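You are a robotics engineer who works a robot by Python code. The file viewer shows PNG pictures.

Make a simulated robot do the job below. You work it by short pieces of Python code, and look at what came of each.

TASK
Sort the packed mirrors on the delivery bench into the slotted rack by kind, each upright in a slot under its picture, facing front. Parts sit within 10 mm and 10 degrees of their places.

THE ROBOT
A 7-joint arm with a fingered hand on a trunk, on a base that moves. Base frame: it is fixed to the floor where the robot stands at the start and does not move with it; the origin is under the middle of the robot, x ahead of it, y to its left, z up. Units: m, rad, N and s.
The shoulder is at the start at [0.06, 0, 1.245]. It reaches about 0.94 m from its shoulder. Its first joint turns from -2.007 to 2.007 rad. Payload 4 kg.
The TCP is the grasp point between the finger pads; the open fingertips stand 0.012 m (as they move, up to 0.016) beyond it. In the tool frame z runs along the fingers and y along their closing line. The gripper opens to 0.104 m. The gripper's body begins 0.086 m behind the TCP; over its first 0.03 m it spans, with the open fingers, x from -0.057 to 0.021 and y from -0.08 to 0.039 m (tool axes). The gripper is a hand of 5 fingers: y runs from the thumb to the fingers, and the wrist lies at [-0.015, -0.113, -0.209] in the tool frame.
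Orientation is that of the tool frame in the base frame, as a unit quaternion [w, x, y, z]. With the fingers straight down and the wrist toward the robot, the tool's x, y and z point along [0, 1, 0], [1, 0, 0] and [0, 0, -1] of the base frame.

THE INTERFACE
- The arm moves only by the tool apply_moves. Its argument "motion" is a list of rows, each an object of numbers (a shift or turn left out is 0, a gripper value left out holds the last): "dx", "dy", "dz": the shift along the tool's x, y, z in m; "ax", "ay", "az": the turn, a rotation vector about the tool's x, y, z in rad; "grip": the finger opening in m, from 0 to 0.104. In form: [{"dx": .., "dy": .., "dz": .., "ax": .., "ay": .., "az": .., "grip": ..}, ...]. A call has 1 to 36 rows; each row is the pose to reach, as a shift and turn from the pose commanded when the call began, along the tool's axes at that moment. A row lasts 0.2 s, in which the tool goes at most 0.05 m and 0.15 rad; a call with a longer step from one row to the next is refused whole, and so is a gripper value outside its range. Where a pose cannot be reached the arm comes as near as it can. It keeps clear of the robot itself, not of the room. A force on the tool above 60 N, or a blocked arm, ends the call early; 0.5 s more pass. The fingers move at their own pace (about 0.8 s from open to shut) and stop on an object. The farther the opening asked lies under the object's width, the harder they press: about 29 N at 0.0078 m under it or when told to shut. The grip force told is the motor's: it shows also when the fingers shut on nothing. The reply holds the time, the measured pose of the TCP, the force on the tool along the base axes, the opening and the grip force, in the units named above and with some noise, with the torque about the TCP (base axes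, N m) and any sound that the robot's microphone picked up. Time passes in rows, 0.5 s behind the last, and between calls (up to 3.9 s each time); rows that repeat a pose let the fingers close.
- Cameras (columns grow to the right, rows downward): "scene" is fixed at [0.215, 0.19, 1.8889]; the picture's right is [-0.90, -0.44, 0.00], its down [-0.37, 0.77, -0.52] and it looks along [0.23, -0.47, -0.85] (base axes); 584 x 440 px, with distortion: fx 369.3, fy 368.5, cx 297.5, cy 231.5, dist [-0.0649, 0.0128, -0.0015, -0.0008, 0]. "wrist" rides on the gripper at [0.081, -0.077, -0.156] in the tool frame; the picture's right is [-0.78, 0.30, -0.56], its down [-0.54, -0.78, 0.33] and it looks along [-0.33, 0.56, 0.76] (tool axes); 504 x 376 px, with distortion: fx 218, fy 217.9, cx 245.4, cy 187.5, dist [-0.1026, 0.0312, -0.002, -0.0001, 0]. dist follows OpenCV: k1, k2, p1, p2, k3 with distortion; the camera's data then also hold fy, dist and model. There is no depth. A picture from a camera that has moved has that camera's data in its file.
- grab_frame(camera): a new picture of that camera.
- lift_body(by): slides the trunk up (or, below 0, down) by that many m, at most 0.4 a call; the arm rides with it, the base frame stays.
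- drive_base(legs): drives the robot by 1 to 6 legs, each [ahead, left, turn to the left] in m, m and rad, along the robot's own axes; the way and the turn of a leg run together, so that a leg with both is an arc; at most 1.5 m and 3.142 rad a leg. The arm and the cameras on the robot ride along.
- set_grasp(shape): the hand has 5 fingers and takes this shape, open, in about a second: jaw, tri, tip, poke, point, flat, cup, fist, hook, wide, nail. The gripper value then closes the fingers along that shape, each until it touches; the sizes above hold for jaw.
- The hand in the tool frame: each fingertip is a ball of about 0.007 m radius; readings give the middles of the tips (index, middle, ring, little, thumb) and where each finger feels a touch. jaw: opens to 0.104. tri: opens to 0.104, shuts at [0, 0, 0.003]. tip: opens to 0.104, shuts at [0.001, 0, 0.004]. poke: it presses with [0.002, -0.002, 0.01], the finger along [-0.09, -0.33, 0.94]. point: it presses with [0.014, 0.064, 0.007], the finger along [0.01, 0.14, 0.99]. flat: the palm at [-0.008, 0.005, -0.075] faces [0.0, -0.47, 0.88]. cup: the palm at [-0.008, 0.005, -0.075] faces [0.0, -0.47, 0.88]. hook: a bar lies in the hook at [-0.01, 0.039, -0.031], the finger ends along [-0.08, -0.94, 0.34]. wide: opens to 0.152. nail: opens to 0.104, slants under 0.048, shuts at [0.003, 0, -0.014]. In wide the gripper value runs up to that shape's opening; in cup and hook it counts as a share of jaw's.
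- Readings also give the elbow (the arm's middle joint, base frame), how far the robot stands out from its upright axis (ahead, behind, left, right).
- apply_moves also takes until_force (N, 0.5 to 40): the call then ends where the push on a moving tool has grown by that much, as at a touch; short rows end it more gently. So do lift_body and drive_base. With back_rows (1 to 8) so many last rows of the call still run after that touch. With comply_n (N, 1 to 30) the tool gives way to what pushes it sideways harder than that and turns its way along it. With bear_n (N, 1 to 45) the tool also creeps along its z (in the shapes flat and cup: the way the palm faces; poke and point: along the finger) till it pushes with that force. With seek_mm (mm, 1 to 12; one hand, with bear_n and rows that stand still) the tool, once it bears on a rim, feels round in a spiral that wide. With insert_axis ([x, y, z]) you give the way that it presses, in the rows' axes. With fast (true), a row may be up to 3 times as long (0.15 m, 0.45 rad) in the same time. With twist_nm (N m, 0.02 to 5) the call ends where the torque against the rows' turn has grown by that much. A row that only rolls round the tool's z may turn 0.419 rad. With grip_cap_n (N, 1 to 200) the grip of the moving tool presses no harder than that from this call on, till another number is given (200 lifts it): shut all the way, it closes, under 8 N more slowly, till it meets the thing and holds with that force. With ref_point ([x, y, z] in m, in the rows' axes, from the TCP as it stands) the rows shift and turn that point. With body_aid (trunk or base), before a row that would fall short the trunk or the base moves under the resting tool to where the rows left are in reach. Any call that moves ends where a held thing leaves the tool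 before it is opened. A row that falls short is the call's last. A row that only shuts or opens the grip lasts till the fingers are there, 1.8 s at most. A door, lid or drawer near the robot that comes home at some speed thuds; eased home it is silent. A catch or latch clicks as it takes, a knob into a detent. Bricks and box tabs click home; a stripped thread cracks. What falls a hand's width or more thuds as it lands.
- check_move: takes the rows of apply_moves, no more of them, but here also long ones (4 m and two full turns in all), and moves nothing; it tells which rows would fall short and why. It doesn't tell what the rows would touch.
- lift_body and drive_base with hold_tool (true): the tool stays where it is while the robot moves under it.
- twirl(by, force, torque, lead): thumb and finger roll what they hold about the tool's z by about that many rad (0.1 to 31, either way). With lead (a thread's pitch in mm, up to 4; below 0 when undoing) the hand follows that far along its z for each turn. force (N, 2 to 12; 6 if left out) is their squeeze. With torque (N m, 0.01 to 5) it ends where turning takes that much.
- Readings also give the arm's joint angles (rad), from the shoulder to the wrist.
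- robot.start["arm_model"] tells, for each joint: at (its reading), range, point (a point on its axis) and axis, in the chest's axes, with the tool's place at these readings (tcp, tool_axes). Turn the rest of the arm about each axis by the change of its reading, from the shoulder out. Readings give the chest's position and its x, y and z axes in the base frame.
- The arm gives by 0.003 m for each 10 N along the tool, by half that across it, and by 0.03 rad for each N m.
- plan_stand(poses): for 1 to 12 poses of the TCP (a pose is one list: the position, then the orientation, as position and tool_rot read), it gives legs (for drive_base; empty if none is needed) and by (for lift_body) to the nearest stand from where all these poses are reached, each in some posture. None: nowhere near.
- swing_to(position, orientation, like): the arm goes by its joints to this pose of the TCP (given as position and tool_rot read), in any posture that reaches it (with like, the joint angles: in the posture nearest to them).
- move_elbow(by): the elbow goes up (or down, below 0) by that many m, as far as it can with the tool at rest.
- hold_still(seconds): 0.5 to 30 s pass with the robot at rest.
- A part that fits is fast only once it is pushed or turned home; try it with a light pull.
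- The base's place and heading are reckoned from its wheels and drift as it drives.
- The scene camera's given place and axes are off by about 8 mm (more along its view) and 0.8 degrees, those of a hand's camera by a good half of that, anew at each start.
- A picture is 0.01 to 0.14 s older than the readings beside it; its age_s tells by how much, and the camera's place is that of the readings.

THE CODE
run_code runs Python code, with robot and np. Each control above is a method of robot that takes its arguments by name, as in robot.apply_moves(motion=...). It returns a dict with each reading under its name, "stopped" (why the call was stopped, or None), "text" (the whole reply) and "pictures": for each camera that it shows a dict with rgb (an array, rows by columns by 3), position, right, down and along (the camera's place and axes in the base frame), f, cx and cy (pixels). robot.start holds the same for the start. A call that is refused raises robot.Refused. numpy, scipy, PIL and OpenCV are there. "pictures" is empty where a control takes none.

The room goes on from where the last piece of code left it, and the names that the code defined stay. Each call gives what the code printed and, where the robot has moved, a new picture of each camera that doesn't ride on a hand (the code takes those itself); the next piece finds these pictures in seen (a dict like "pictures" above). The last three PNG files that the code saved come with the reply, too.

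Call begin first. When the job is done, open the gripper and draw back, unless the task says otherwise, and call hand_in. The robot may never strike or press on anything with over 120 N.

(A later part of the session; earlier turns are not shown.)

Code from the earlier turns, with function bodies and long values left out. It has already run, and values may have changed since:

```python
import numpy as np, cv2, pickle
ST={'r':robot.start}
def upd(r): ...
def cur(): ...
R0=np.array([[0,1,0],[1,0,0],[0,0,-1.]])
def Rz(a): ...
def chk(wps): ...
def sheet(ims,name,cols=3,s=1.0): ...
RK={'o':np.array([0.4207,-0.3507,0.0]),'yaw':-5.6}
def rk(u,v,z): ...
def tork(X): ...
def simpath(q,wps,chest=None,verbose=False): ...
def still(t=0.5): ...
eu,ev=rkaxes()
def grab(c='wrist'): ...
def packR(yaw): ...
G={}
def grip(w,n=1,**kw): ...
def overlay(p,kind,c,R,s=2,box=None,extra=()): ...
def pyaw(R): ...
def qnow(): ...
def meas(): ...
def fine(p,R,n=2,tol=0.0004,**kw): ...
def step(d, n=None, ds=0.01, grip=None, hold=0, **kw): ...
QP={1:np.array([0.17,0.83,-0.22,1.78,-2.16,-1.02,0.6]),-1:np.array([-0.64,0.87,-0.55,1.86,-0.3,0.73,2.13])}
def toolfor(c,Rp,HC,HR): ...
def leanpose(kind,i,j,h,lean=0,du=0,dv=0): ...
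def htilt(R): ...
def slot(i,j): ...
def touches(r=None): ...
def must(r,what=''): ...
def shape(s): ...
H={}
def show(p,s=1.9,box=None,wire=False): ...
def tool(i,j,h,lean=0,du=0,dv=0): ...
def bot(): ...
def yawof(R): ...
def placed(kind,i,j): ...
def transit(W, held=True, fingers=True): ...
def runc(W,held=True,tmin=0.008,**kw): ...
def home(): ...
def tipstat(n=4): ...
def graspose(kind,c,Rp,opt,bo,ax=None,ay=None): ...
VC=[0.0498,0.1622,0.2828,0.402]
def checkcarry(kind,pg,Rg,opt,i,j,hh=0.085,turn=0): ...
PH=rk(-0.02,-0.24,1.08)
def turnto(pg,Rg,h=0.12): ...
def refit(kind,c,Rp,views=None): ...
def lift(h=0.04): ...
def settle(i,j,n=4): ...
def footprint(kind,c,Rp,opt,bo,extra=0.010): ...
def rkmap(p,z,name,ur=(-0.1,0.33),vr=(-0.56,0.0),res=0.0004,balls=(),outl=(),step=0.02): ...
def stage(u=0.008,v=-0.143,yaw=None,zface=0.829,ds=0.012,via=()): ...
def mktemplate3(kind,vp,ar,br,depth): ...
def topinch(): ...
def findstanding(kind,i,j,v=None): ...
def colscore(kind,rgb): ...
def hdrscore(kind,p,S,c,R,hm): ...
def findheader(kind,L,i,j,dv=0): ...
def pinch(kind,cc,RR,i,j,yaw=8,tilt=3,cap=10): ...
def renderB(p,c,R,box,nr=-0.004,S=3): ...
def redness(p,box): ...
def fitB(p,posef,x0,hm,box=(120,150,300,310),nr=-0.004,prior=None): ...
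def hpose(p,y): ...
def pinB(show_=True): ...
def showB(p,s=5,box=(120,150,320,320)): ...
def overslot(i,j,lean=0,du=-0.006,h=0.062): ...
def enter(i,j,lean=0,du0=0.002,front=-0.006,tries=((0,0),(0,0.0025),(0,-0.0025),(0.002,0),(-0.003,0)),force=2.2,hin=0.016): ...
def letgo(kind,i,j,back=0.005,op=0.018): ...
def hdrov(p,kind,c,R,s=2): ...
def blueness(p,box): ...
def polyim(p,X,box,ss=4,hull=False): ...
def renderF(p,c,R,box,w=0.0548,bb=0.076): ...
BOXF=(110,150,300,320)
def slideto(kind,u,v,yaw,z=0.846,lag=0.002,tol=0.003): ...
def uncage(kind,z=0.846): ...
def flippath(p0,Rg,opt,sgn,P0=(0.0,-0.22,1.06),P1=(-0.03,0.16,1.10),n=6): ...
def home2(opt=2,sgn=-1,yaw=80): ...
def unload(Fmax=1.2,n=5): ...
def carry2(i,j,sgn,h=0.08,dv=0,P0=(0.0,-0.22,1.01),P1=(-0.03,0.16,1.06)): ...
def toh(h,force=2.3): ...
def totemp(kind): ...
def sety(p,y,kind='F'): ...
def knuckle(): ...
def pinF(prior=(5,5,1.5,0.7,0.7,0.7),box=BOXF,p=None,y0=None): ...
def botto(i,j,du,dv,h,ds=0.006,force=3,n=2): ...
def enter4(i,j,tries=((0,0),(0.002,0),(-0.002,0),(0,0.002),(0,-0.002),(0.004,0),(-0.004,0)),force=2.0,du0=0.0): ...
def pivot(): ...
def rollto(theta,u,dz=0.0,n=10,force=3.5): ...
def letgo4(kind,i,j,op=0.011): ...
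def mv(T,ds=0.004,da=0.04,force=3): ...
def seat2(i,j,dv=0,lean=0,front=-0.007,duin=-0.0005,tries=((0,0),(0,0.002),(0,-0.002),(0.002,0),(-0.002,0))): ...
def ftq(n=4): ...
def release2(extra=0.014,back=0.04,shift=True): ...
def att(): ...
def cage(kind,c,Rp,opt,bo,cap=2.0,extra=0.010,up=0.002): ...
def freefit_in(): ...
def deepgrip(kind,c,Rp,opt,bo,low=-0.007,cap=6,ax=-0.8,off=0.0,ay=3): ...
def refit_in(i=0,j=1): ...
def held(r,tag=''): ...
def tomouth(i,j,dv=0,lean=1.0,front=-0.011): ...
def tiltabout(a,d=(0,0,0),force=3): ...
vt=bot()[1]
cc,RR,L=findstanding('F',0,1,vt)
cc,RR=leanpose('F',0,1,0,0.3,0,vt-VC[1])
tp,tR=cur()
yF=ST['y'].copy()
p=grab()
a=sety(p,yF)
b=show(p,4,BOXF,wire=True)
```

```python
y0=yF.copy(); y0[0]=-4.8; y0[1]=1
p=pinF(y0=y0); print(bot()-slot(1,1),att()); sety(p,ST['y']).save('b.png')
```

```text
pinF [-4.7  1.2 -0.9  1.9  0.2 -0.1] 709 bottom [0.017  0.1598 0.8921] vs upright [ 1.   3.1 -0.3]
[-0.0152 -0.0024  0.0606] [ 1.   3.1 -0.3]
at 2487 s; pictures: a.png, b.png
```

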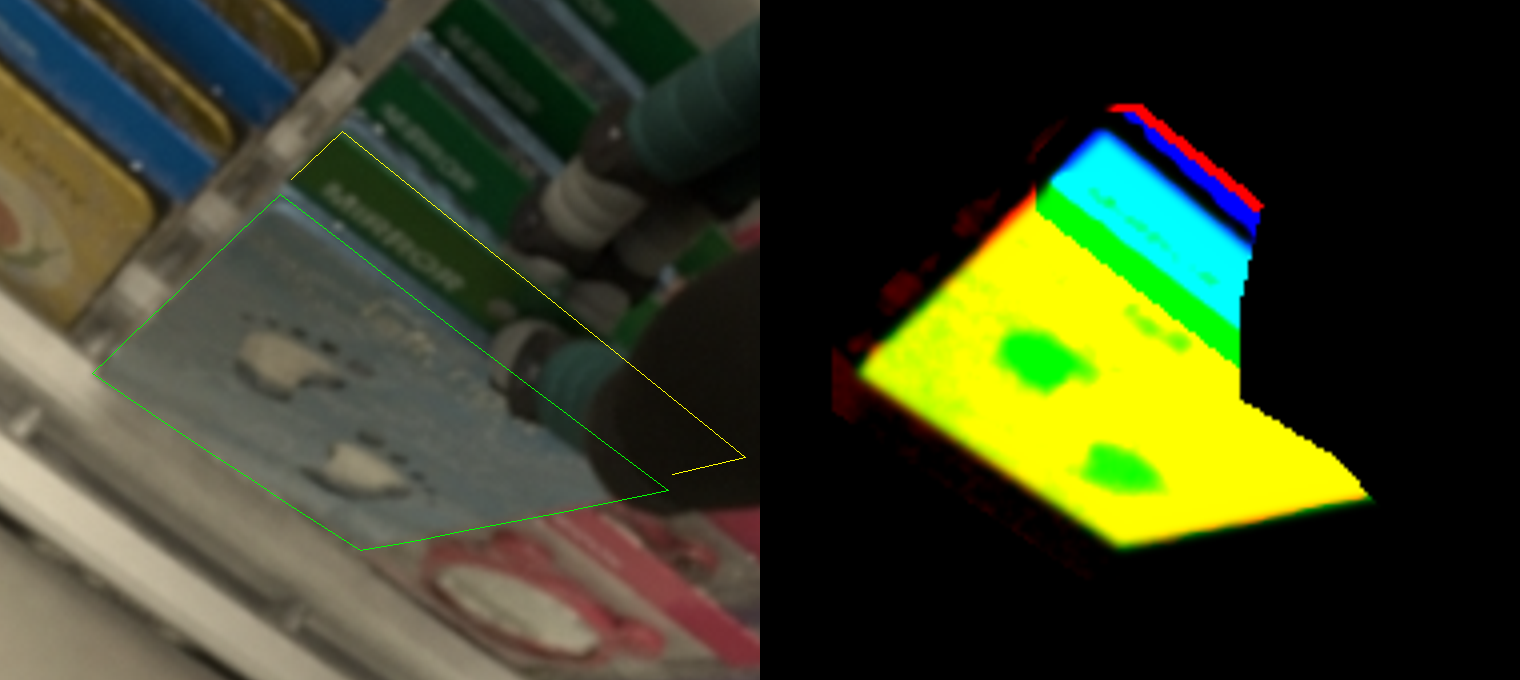

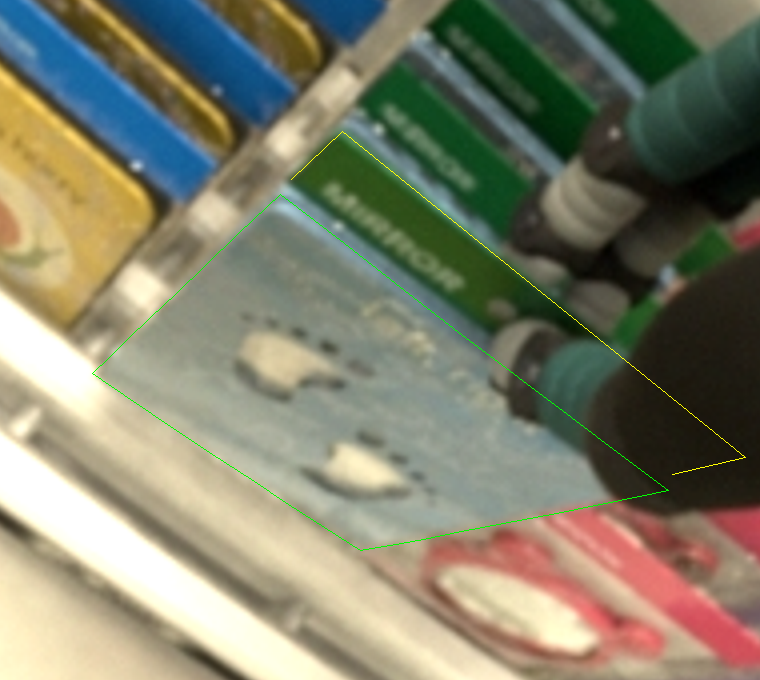

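```python
fine(*tool(1,1,0.058,1.5,-0.006),until_force=3); still(1.0); p=pinF(); print(bot()-slot(1,1),att(),knuckle(),htilt(meas()[1]))
```

```text
pinF [-5.5  1.8 -1.5  1.7  0.7 -0.2] 946 bottom [0.0226 0.1603 0.8887] vs upright [ 0.7  0.7 -0.4]
[-0.0096 -0.0019  0.0572] [ 0.7  0.7 -0.4] 0.06093371004575987 9.319576801779107
at 2489 s; pictures: scene, a.png
```

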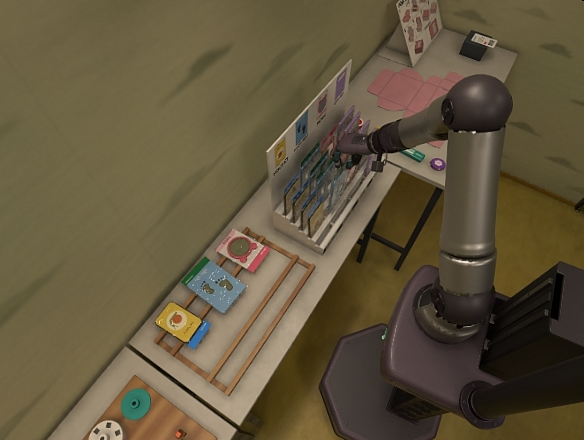

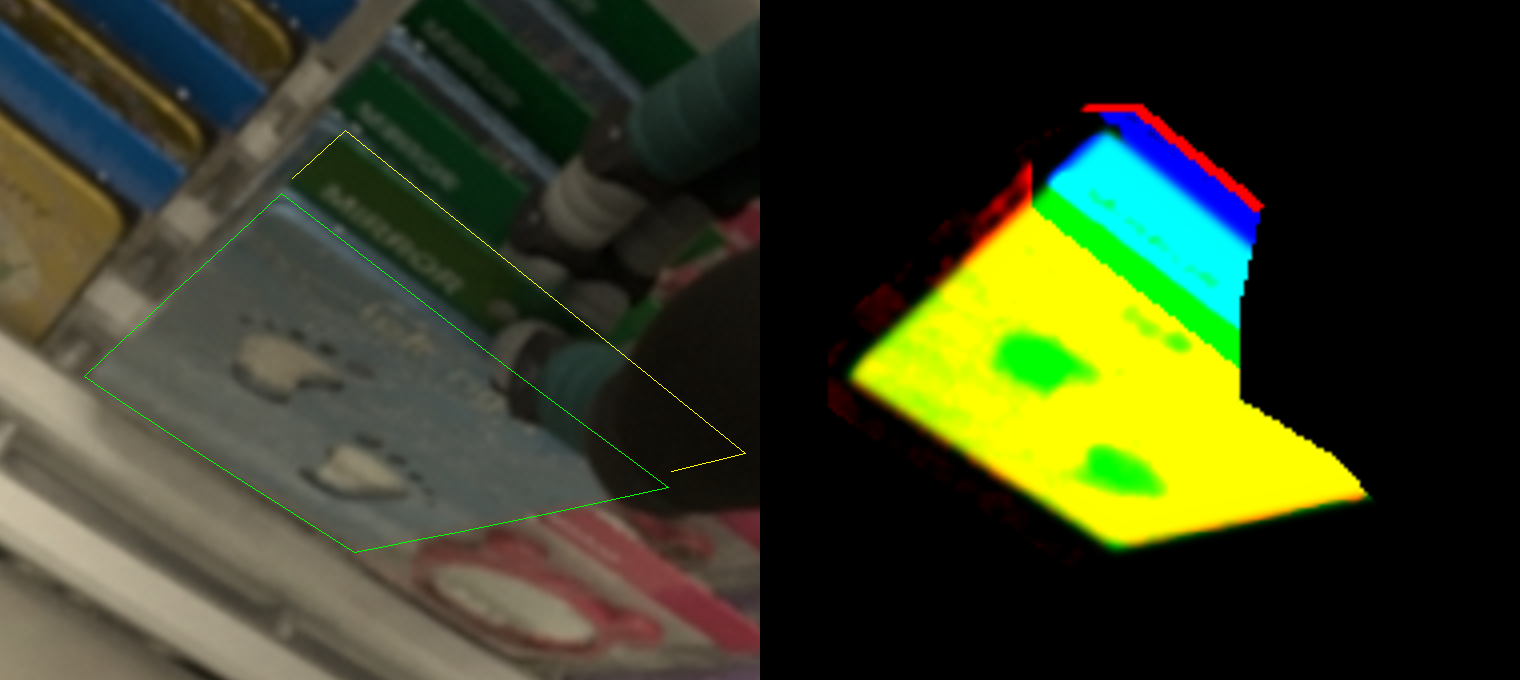

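```python
y=ST['y'].copy(); y[2]=-1.1; y[4]=0.3; sety(p,y)
h=enter(1,1,lean=0.8,du0=0.002); r=still(0.7); print(r['mean force'],bot()-slot(1,1),pivot(),knuckle(),touches(r)); p=grab(); a=sety(p,y); b=show(p,4,BOXF,wire=True); sheet([a,b],'a.png',cols=2)
```

```text
try 0 0 [ 0.0029 -0.0009  0.0387] -> [ 0.0027 -0.0025  0.0161] free [-0.9, 0.1, -0.7]
[-0.15, 0.05, -1.08] [ 0.003  -0.0024  0.0161] [0.0323 0.1625 1.0139] 0.07296209706165563 touch: [[0.0092, 0.0002, 0.0028], [-0.0093, -0.0006, 0.0021], -, -, [-0.0004, -0.0019, 0.0036]]
at 2498 s; pictures: scene, a.png
```

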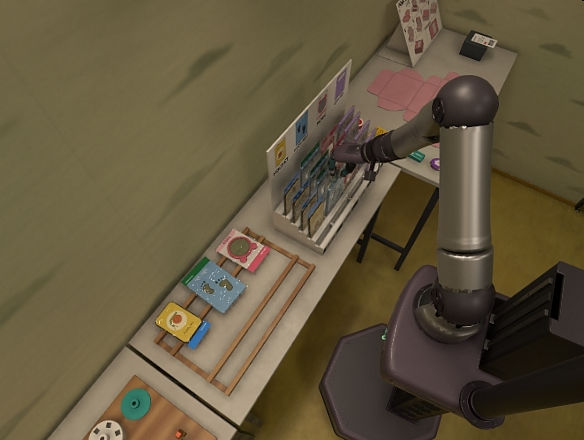

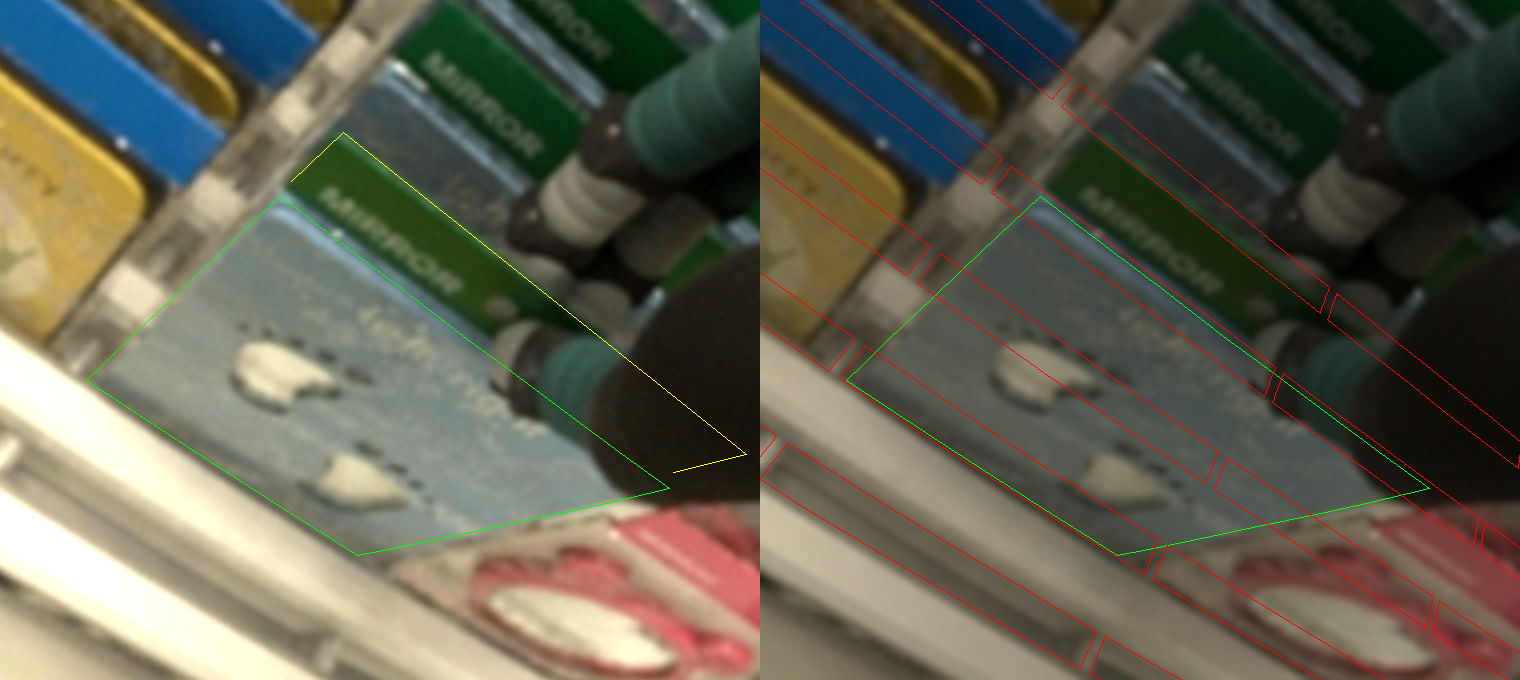

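```python
u=slot(1,1)[0]; step(-eu*0.003,ds=0.001); h=settle(1,1)
if h<0.003:
    grip(0,1,grip_cap_n=6); rollto(18,u+0.001,0.0005)
    p=letgo4('F',1,1); still(); p2=grab()
    for i in (1,2): c_,R_=findheader('F',[p,p2],i,1)
    sheet([hdrov(q,'F',*leanpose('F',1,1,0)) for q in (p,p2)],'a.png',cols=2,s=0.9)
```

```text
settle [-0.0003  0.0008  0.0154] [ 0.12  0.19 -0.82]
 settle [ 0.0011 -0.0011 -0.0002] [0.06 0.39 0.34]
settled [ 0.0011 -0.0011 -0.0002]
roll None pivot [0.0314 0.1641 0.9985] tilt 17.7 knuckle 0.0657 [-0.5, -0.17, 0.48] touch: [[0.0071, 0.0009, 0.0026], [-0.0086, -0.0003, 0.0032], -, -, [-0.0004, -0.0018, 0.0054]]
open 0.0103 [-0.14, -0.14, 0.29] no touch
header: lean -2.7 dv 0.0005 dz -0.0003 score 0.44 pivot [0.0391 0.1627 0.9975]
header: lean -5.2 dv 0.0006 dz 0.0001 score 0.34 pivot [0.078  0.1628 1.0154]
at 2515 s; pictures: scene, a.png
```

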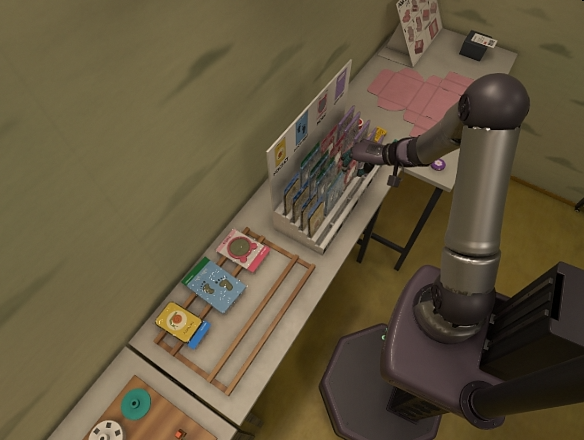

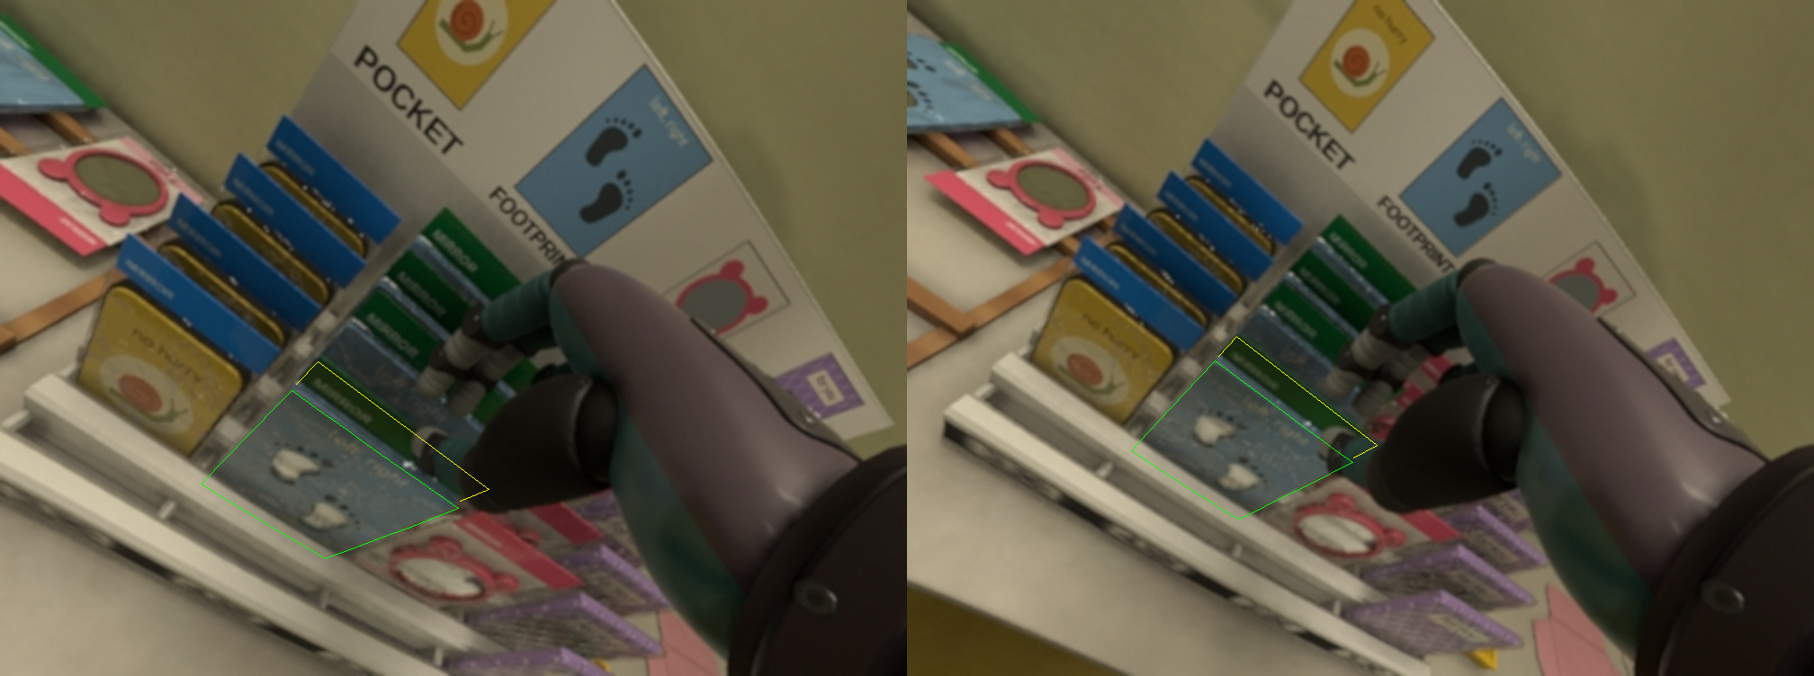

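```python
home(); shape('wide'); print(PH, tork(PH), QP, yawof(cur()[1]))
c,Rp=G['B5']
for opt in (1,2):
    pg,Rg=graspose('B',c,Rp,opt,0.0); print(opt,tork(pg),yawof(Rg))
P=rk(0.02,-0.26,0.93)
W=[(P,Rz(y)@R0) for y in (85,55,25,-5,-35,-65,-95)]+[(rk(0.02,-0.26,0.825),Rz(-95)@R0)]
q,o=simpath(qnow(),W,verbose=True); print(chk(W)['text'][:600])
```

```text
home q [ 0.325  0.38   0.209  2.065 -2.267 -0.752  1.121]
[ 0.4246 -0.1123  1.08  ] [-0.02 -0.24  1.08] {1: array([ 0.17,  0.83, -0.22,  1.78, -2.16, -1.02,  0.6 ]), -1: array([-0.64,  0.87, -0.55,  1.86, -0.3 ,  0.73,  2.13])} 69.71833420370676
1 [ 0.218  -0.1327  0.829 ] -95.9599310580704
2 [ 0.218  -0.1327  0.829 ] 84.04006894192962
  q [ 0.28  0.91  0.24  1.8  -2.32 -0.65  0.82] m 0.54 e 0.000 jump 0.09 (0.142, 'board', 18) elb [-0.12 -0.09  1.45]
  q [ 0.53  0.92  0.54  2.   -1.8  -0.17  0.64] m 0.60 e 0.000 jump 0.13 (0.148, 'board', 18) elb [-0.14 -0.02  1.44]
  q [ 0.94  1.42  1.16  2.14 -2.32  0.75  1.16] m 0.51 e 0.000 jump 0.32 (0.175, 'p20', 4) elb [-0.16  0.12  1.29]
  q [ 0.82  1.54  1.23  2.17 -2.42  1.27  1.67] m 0.44 e 0.000 jump 0.09 (0.188, 'table', 2) elb [-0.13  0.09  1.24]
  q [ 0.64  1.64  1.3   2.07 -2.32  1.69  2.09] m 0.31 e 0.000 jump 0.08 (0.168, 'p11', 10) elb [-0.09  0.04  1.21]
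  q [ 0.51  1.7   1.38  1.89 -2.13  1.97  2.5 ] m 0.04 e 0.000 jump 0.09 (0.147, 'p10', 10) elb [-0.07 -0.    1.19]
  q [ 0.4   1.6   1.33  1.68 -1.75  1.97  2.95] m 0.04 e 0.000 jump 0.09 (0.153, 'board', 10) elb [-0.06 -0.04  1.22]
  q [ 0.35  1.76  1.18  1.56 -1.89  1.82  2.95] m 0.05 e 0.000 jump 0.04 (0.083, 'table', 2) elb [-0.06 -0.06  1.17]
every row is in reach
fingertips at the last pose, as now bent (base frame): [[0.465, -0.177, 0.837], [0.448, -0.177, 0.837], [0.432, -0.172, 0.839], [0.414, -0.163, 0.855], [0.473, -0.015, 0.838]]
at 2522 s; pictures: scene
```

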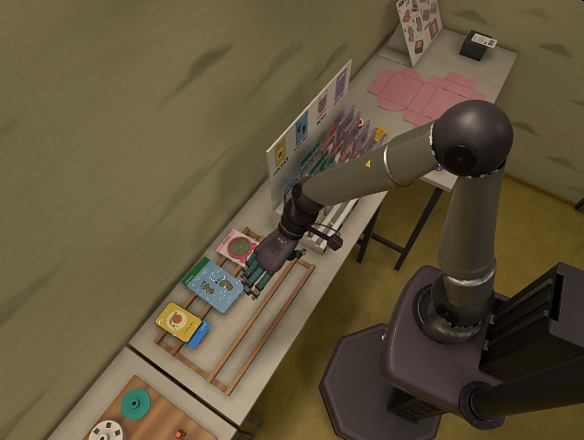

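```python
c,Rp=G['B5']; c=rk(0.219,-0.136,0.829); pg,Rg=graspose('B',c,Rp,1,-0.003,ax=-0.8,ay=7); turnto(pg,Rg); still(); p=grab(); c,Rp=refit('B',c,Rp,[p]); G['B5']=(c,Rp); print(tork(c))
pg,Rg=graspose('B',c,Rp,1,-0.003,ax=-0.8,ay=7); q,o=simpath(qnow(),[(pg+[0,0,0.03],Rg),(pg+[0,0,-0.007],Rg)],verbose=True)
rkmap(p,0.829,'a.png',ur=(0.08,0.34),vr=(-0.28,0.0),res=0.0003,outl=[('B',c,Rp)],balls=footprint('B',c,Rp,1,-0.003)); overlay(p,'B',c,Rp).save('b.png')
```

```text
swing q [-0.9   0.58 -0.58  1.86 -0.3   1.11  2.2 ] 0.0001 ((0.18, 'board', 2), np.float64(1.074), np.float64(0.112))
swing q [-0.9   0.58 -0.58  1.86 -0.3   1.11  2.2 ] 0.0001 ((0.18, 'board', 2), np.float64(1.074), np.float64(0.112))
t 2525.7 pos [0.4254, -0.1126, 1.0798] F [0.6, 0.3, -1.0] w 0.1518 gf 0.2 q [-0.901, 0.574, -0.586, 1.862, -0.298, 1.107, 2.204] stop None
q [-0.384  1.199 -0.545  1.157 -0.201  0.927  1.991]
refit [-0.0007 -0.0036 -0.0001] 174.0 [0.68]
[ 0.2187 -0.1323  0.829 ]
  q [-0.35  1.39 -0.53  1.05 -0.18  0.85  2.07] m 0.93 e 0.000 jump 0.05 (0.017, 'wall', 0) elb [-0.08 -0.29  1.29]
  q [-0.34  1.48 -0.52  0.99 -0.18  0.84  2.1 ] m 0.90 e 0.000 jump 0.04 (0.017, 'wall', 0) elb [-0.07 -0.29  1.26]
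at 2528 s; pictures: scene, a.png, b.png
```

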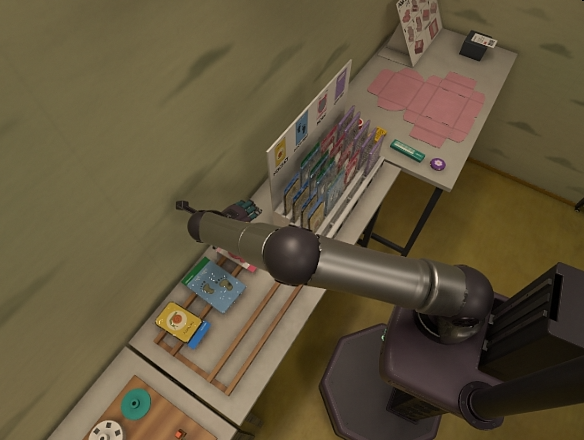

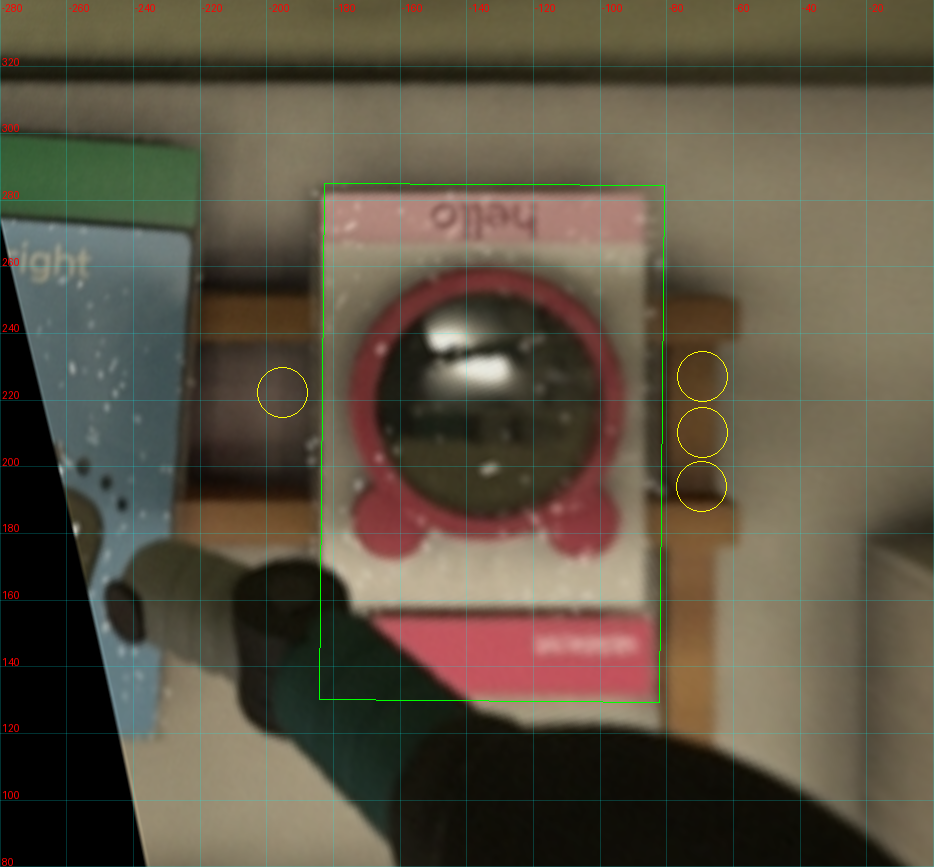

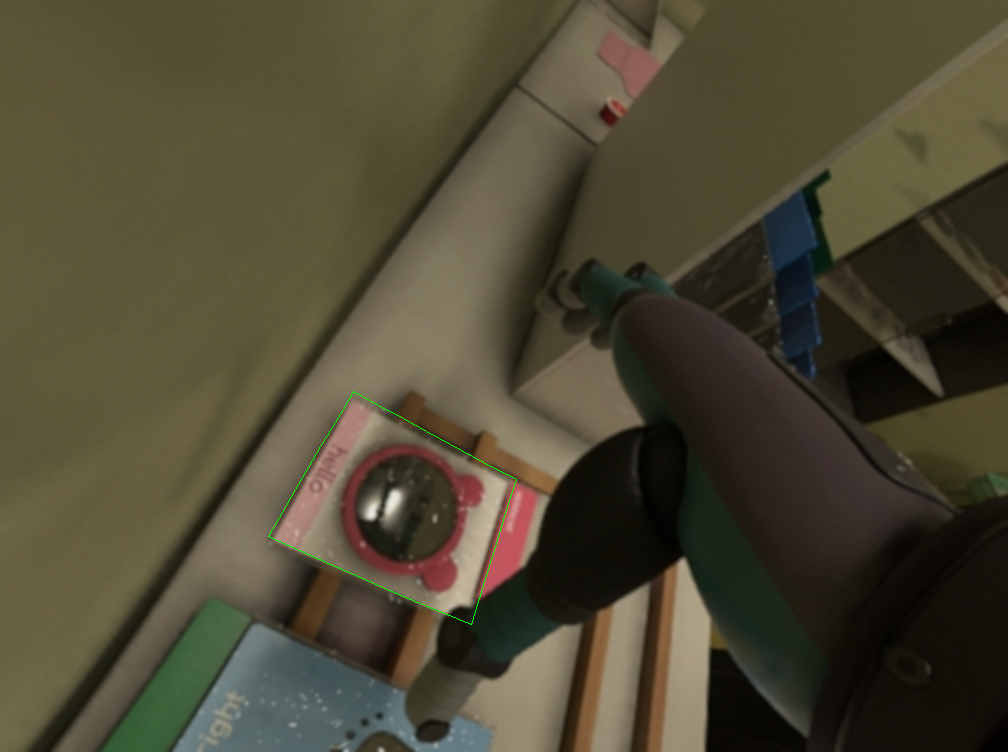

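```python
c,Rp=G['B5']; c=rk(0.2187,-0.133,0.829); deepgrip('B',c,Rp,1,-0.003,low=-0.007,cap=6,ax=-0.8,ay=6.5)
```

```text
q [-0.37  1.24 -0.54  1.13 -0.2   0.91  2.  ] m 1.00 e 0.000 jump 0.04 (0.015, 'wall', 0) elb [-0.09 -0.29  1.34]
  q [-0.34  1.47 -0.52  0.99 -0.18  0.86  2.09] m 0.92 e 0.000 jump 0.06 (0.015, 'wall', 0) elb [-0.07 -0.29  1.27]
gap 0.1116
down: h -0.0063 free no touch [0.0, 1.0, 0.2]
h -0.0061
closed h -0.0062 6.4 [0.41, 0.05, 1.13] None
  tips: i ctr 3.9 touch -2.3 (dy -5.6); m ctr 4.4 touch 3.8 (dy -4.9); r ctr -0.3 touch 0.1 (dy -5.4); t ctr 1.9 touch -4.2 (dy 8.5) F [ 0.6 -0.4  0.9] gap 0.1016
  tips: i ctr 3.9 touch -2.2 (dy -5.4); m ctr 4.4 touch 4.0 (dy -6.3); r ctr 1.0 touch 0.0 (dy -4.5); t ctr 1.6 touch -3.8 (dy 8.6) F [ 0.1 -0.4 -0.1] gap 0.1019
  tips: i ctr 3.9 touch -2.1 (dy -6.4); m ctr 4.1 touch 4.0 (dy -6.2); r ctr 0.0 touch 0.3 (dy -5.6); t ctr 1.6 touch -4.1 (dy 7.6) F [-0.2  0.1 -0.5] gap 0.1019
inhand [-0.0023  0.     -0.0066] -> [-0.0008 -0.0003 -0.0053] rot [-0.2  0.2 -0.6] [0.7]
at 2550 s; pictures: scene, a.png
```

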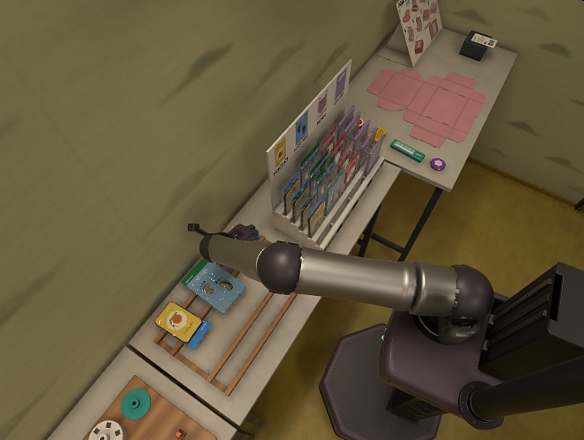

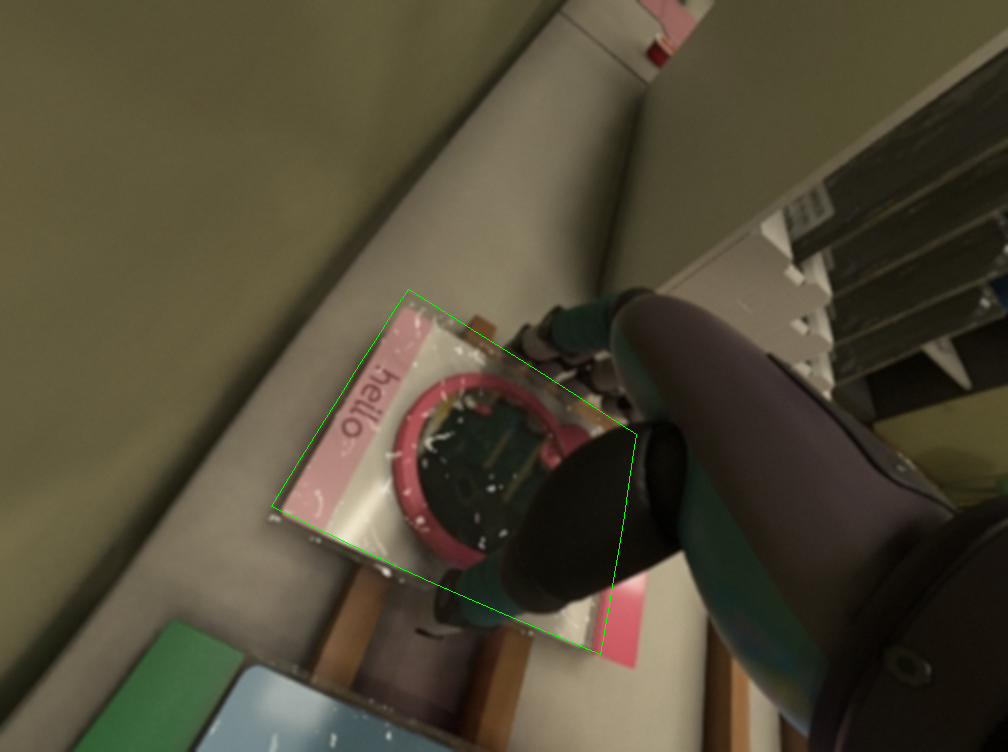

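```python
lift(0.03); tp,tR=cur(); HC,HR=H['HC'],H['HR']
def turnW(z,u=0.01,v=-0.26,ys=(174,204,234,264,294,324,354.5)):
    return [toolfor(rk(u,v,z),packR(y),HC,HR) for y in ys]
W0=[toolfor(rk(0.12,-0.17,0.872),packR(174),HC,HR)]
W=W0+turnW(0.872)
q,o=simpath(qnow(),W,verbose=True); print(chk(W[:6])['text'][:300]); print(transit(W))
```

```text
inhand [-0.0008 -0.0003 -0.0053] -> [-0.0007 -0.0005 -0.0057] rot [ 3.   0.1 -0.2] [0.7]
touch: [[0.0057, 0.0501, 0.0007], [-0.0115, 0.0501, 0.0039], [-0.0277, 0.0497, 0.0001], -, [0.0002, -0.0521, -0.0034]] [-0.3, -0.9, -0.8]
  q [-0.6   1.24 -0.56  1.51 -0.21  0.63  2.25] m 0.75 e 0.000 jump 0.13 (0.044, 'wall', 0) elb [-0.13 -0.35  1.34]
  q [-0.92  1.18 -0.54  1.74 -0.15  0.64  2.47] m 0.54 e 0.000 jump 0.06 (0.121, 'table', 2) elb [-0.22 -0.42  1.37]
  q [-1.06  1.2  -0.65  1.95 -0.38  0.18  2.34] m 0.56 e 0.000 jump 0.08 (0.121, 'table', 2) elb [-0.26 -0.44  1.36]
  q [-1.21  1.4  -0.87  2.1  -0.48 -0.41  2.18] m 0.55 e 0.000 jump 0.10 (0.121, 'table', 2) elb [-0.3  -0.47  1.29]
  q [-1.18  1.63 -1.02  2.14 -0.45 -1.01  1.86] m 0.51 e 0.000 jump 0.10 (0.121, 'table', 2) elb [-0.29 -0.48  1.21]
  q [-1.03  1.78 -1.15  2.05 -0.52 -1.48  1.52] m 0.51 e 0.000 jump 0.09 (0.121, 'table', 2) elb [-0.24 -0.45  1.16]
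  q [-0.89  1.9  -1.31  1.87 -0.63 -1.83  1.23] m 0.18 e 0.000 jump 0.07 (0.119, 'p10', 18) elb [-0.21 -0.42  1.12]
  q [-0.78  1.85 -1.35  1.65 -0.93 -1.97  0.82] m 0.04 e 0.000 jump 0.09 (0.11, 'p20', 18) elb [-0.17 -0.4   1.13]
every row is in reach
fingertips at the last pose, as now bent (base frame): [[0.506, -0.064, 0.866], [0.512, -0.08, 0.861], [0.519, -0.096, 0.863], [0.522, -0.112, 0.877], [0.403, -0.118, 0.865]]
[(0.046, 'wall'), (0.051, 'table'), (0.051, 'table'), (0.051, 'table'), (0.051, 'table'), (0.051, 'table'), (0.051, 'table'), (0.051, 'table')]
at 2552 s; pictures: scene
```

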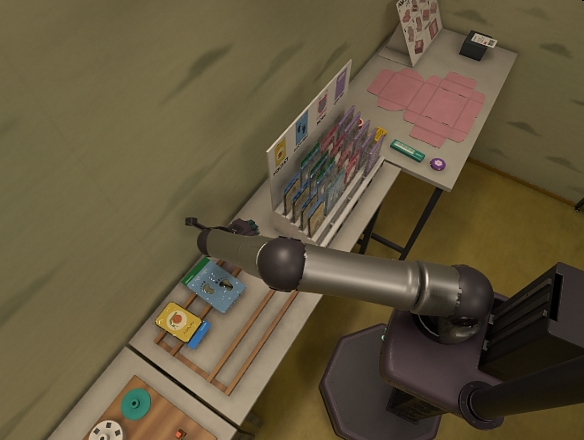

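```python
HC,HR=H['HC'],H['HR']; z=0.860
W=[toolfor(rk(0.12,-0.16,z+0.004),packR(174),HC,HR)]+turnW(z,ys=(174,204,234,264))
r=runc(W,ds=0.015,da=0.07); still(); p=refit_in(); tipstat(2); print(qnow(), ST['r']['elbow'] if 'elbow' in ST['r'] else '')
tp,tR=meas(); overlay(p,'B',tp+tR@H['HC'],tR@H['HR']).save('a.png')
```

```text
inhand [-0.0007 -0.0005 -0.0057] -> [-0.0009 -0.0004 -0.0051] rot [-1.8  0.1  0.2] [0.77]
  bottom [ 0.0107 -0.488   0.0442] att [-70.3 -68.9 -71.3]
  tips: i ctr 2.4 touch 0.1 (dy -7.4); m ctr 3.3 touch 4.3 (dy -5.4); r ctr -0.9 touch -0.5 (dy -6.3); t ctr 1.3 touch -3.4 (dy 7.3) F [-0.1  0.1 -0.6] gap 0.1015
[-1.166  1.662 -1.     2.119 -0.412 -1.007  1.85 ] [0.1798, 0.143, 1.2005]
at 2562 s; pictures: scene, a.png
```

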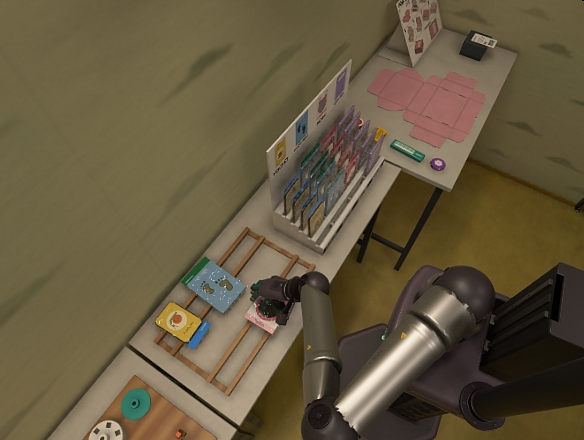

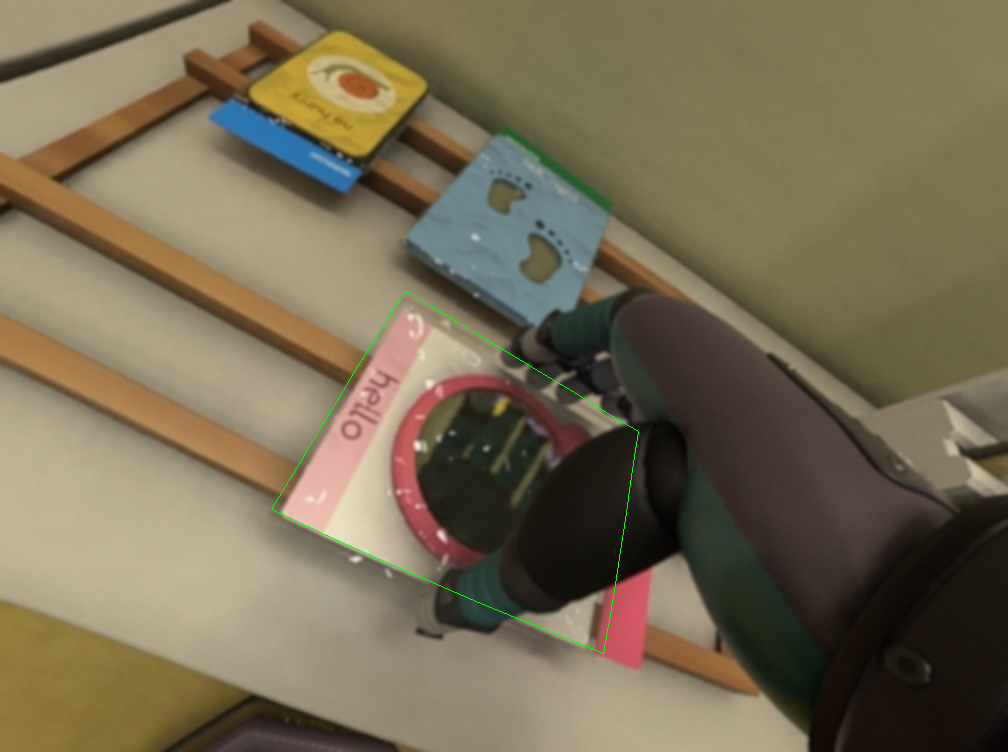

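```python
HC,HR=H['HC'],H['HR']
r=runc(turnW(z,ys=(294,320)),ds=0.015,da=0.07); print(qnow())
r=upd(robot.move_elbow(by=0.12)); print(r['stopped'],qnow(),r['elbow']); tipstat(2)
W=turnW(z,u=0.008,ys=(354.5,)); q,o=simpath(qnow(),W,verbose=True); print(chk(W)['text'][:100])
p=refit_in(); tp,tR=meas(); overlay(p,'B',tp+tR@H['HC'],tR@H['HR']).save('a.png')
```

```text
[-0.906  1.861 -1.236  1.89  -0.621 -1.724  1.223]
None [-0.749  1.541 -0.997  1.888 -0.89  -1.478  0.967] [0.3009, 0.0629, 1.2443]
  tips: i ctr 2.8 touch -0.2 (dy -5.9); m ctr 4.8 touch 3.3 (dy -5.3); r ctr 0.2 touch 0.2 (dy -6.2); t ctr 2.1 touch -3.3 (dy 7.0) F [-0.5  0.3 -0.8] gap 0.1007
  q [-0.7   1.64 -1.12  1.66 -1.15 -1.73  0.66] m 0.28 e 0.000 jump 0.05 (0.109, 'p20', 18) elb [-0.15 -0.39  1.21]
every row is in reach
fingertips at the last pose, as now bent (base frame): [[0.452, -0.037, 0.855]
inhand [-0.0009 -0.0004 -0.0051] -> [-0.0009  0.     -0.0047] rot [-0.3 -0.4 -0.7] [0.75]
  bottom [-0.0397 -0.4601  0.0445] att [-87.4 -28.3 -27.6]
at 2568 s; pictures: scene, a.png
```

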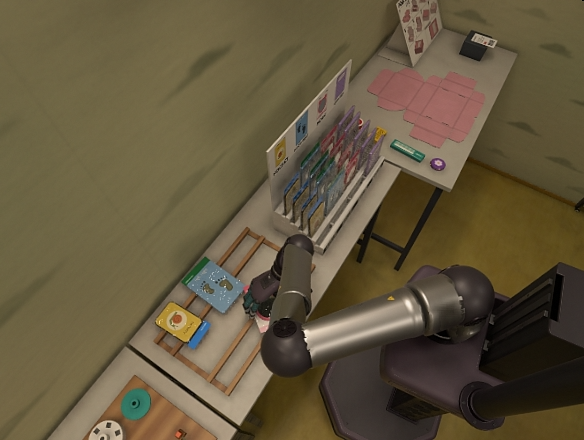

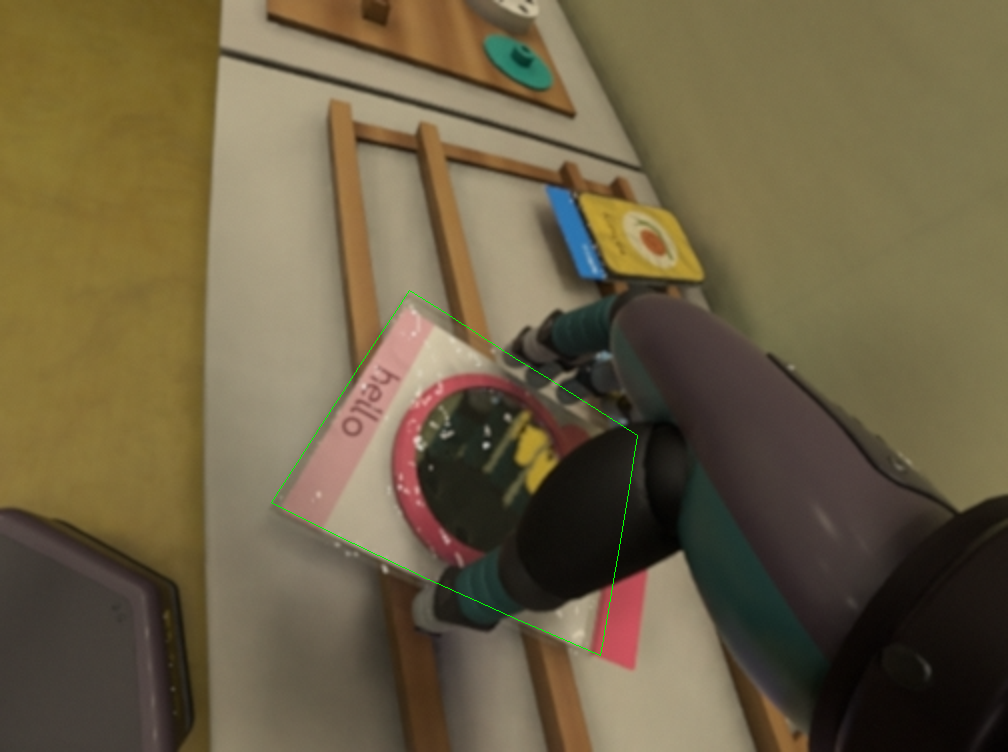

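```python
HC,HR=H['HC'],H['HR']
r=runc(turnW(z,u=0.004,ys=(354.5,)),ds=0.015,da=0.07); r=upd(robot.move_elbow(by=0.12)); print(r['stopped'],qnow(),r['elbow'])
c,Rp=stage(u=0.004,v=-0.26); G['S']=(c,Rp); print(tork(c),pyaw(Rp),qnow()); p=grab()
rkmap(p,0.829,'a.png',ur=(-0.1,0.14),vr=(-0.42,-0.14),res=0.0003,outl=[('B',c,Rp)],balls=footprint('B',c,Rp,1,-0.002))
```

```text
None [-0.422  1.271 -0.665  1.677 -1.578 -1.293  0.541] [0.3509, -0.0397, 1.3331]
set down at face z 0.8283 True touch: [[0.0057, 0.05, -0.0015], [-0.0104, 0.0499, 0.0037], [-0.0278, 0.0504, 0.0002], -, [-0.0002, -0.0522, -0.0025]]
refit [-0.0005  0.0017 -0.0001] -5.0 [0.7]
[ 0.0034 -0.2616  0.829 ] -5.040140083737369 [-0.422  1.262 -0.66   1.686 -1.578 -1.283  0.55 ]
at 2580 s; pictures: scene, a.png
```

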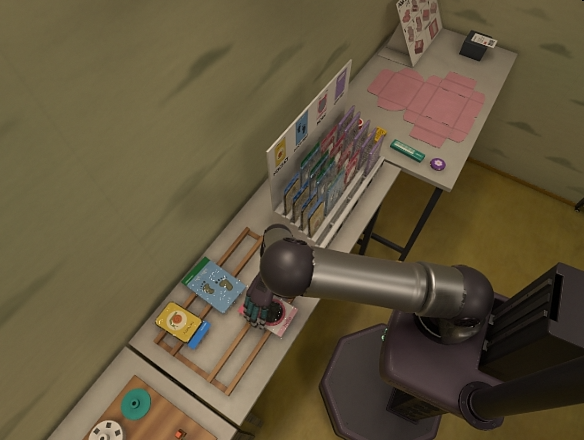

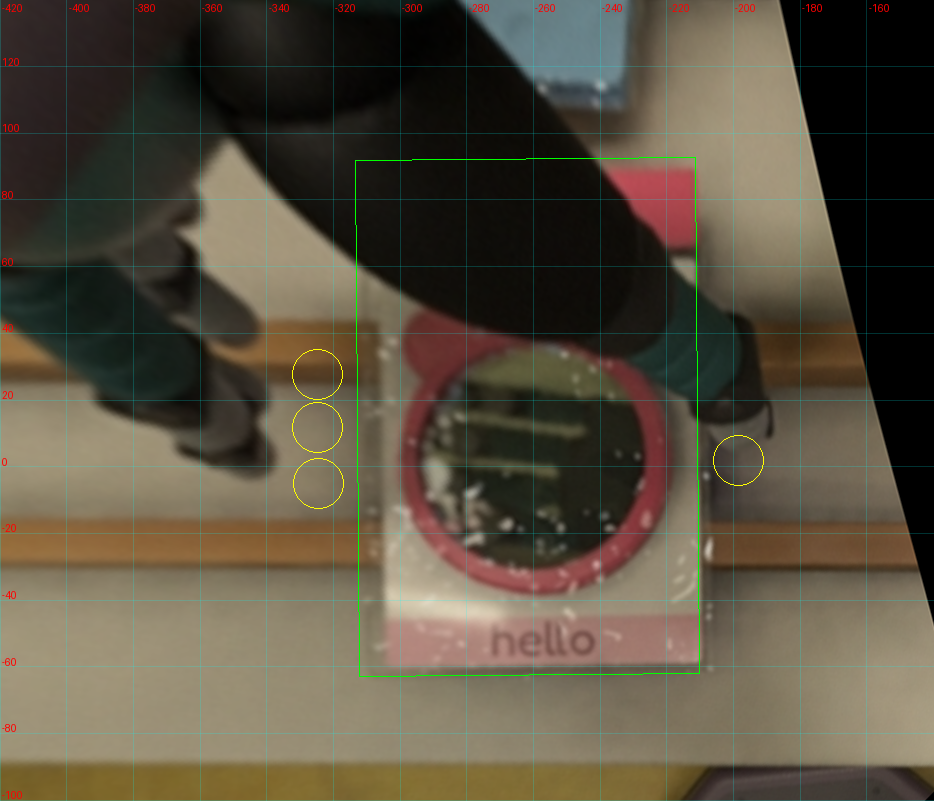

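```python
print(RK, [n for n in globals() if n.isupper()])
r=upd(robot.move_elbow(by=0.07)); print(qnow())
c,Rp=G['S']; pg,Rg=graspose('B',c,Rp,1,-0.002); checkcarry('B',pg,Rg,1,0,1); deepgrip('B',c,Rp,1,-0.002,low=-0.007,cap=6,ax=-0.8,ay=3.5)
```

```text
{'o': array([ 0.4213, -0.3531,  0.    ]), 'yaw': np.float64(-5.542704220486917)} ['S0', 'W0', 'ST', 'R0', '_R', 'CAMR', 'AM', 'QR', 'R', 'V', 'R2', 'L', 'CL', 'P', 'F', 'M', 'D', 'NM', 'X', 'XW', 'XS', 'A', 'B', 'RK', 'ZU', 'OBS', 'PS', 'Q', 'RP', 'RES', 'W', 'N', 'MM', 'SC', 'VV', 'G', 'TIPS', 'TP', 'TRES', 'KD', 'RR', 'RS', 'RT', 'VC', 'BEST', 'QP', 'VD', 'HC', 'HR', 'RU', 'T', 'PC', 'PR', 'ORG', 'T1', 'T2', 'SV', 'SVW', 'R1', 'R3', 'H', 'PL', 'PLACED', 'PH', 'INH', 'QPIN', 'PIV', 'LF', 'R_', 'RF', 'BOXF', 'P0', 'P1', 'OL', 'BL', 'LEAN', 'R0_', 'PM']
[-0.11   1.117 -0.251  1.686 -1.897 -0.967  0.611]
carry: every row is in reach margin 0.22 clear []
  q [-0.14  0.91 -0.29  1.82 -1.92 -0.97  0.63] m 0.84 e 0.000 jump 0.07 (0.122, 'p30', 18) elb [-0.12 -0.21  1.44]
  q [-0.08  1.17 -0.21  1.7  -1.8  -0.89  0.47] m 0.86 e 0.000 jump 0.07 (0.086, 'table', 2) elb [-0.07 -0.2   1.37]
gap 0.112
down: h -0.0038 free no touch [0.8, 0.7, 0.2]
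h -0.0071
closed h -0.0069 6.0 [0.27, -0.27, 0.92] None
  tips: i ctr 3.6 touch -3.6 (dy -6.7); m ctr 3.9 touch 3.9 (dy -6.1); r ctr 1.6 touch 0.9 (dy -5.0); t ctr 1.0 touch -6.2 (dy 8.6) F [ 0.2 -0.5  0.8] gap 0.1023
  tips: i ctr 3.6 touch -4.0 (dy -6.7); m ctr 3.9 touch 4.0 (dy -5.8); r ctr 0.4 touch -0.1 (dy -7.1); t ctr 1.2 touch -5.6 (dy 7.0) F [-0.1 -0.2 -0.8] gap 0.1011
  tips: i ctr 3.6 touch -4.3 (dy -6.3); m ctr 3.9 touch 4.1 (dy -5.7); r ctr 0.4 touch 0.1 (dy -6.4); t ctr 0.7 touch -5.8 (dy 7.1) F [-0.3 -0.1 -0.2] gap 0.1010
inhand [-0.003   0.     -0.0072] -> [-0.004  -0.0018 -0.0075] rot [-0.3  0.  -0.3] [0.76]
at 2600 s; pictures: scene, a.png
```

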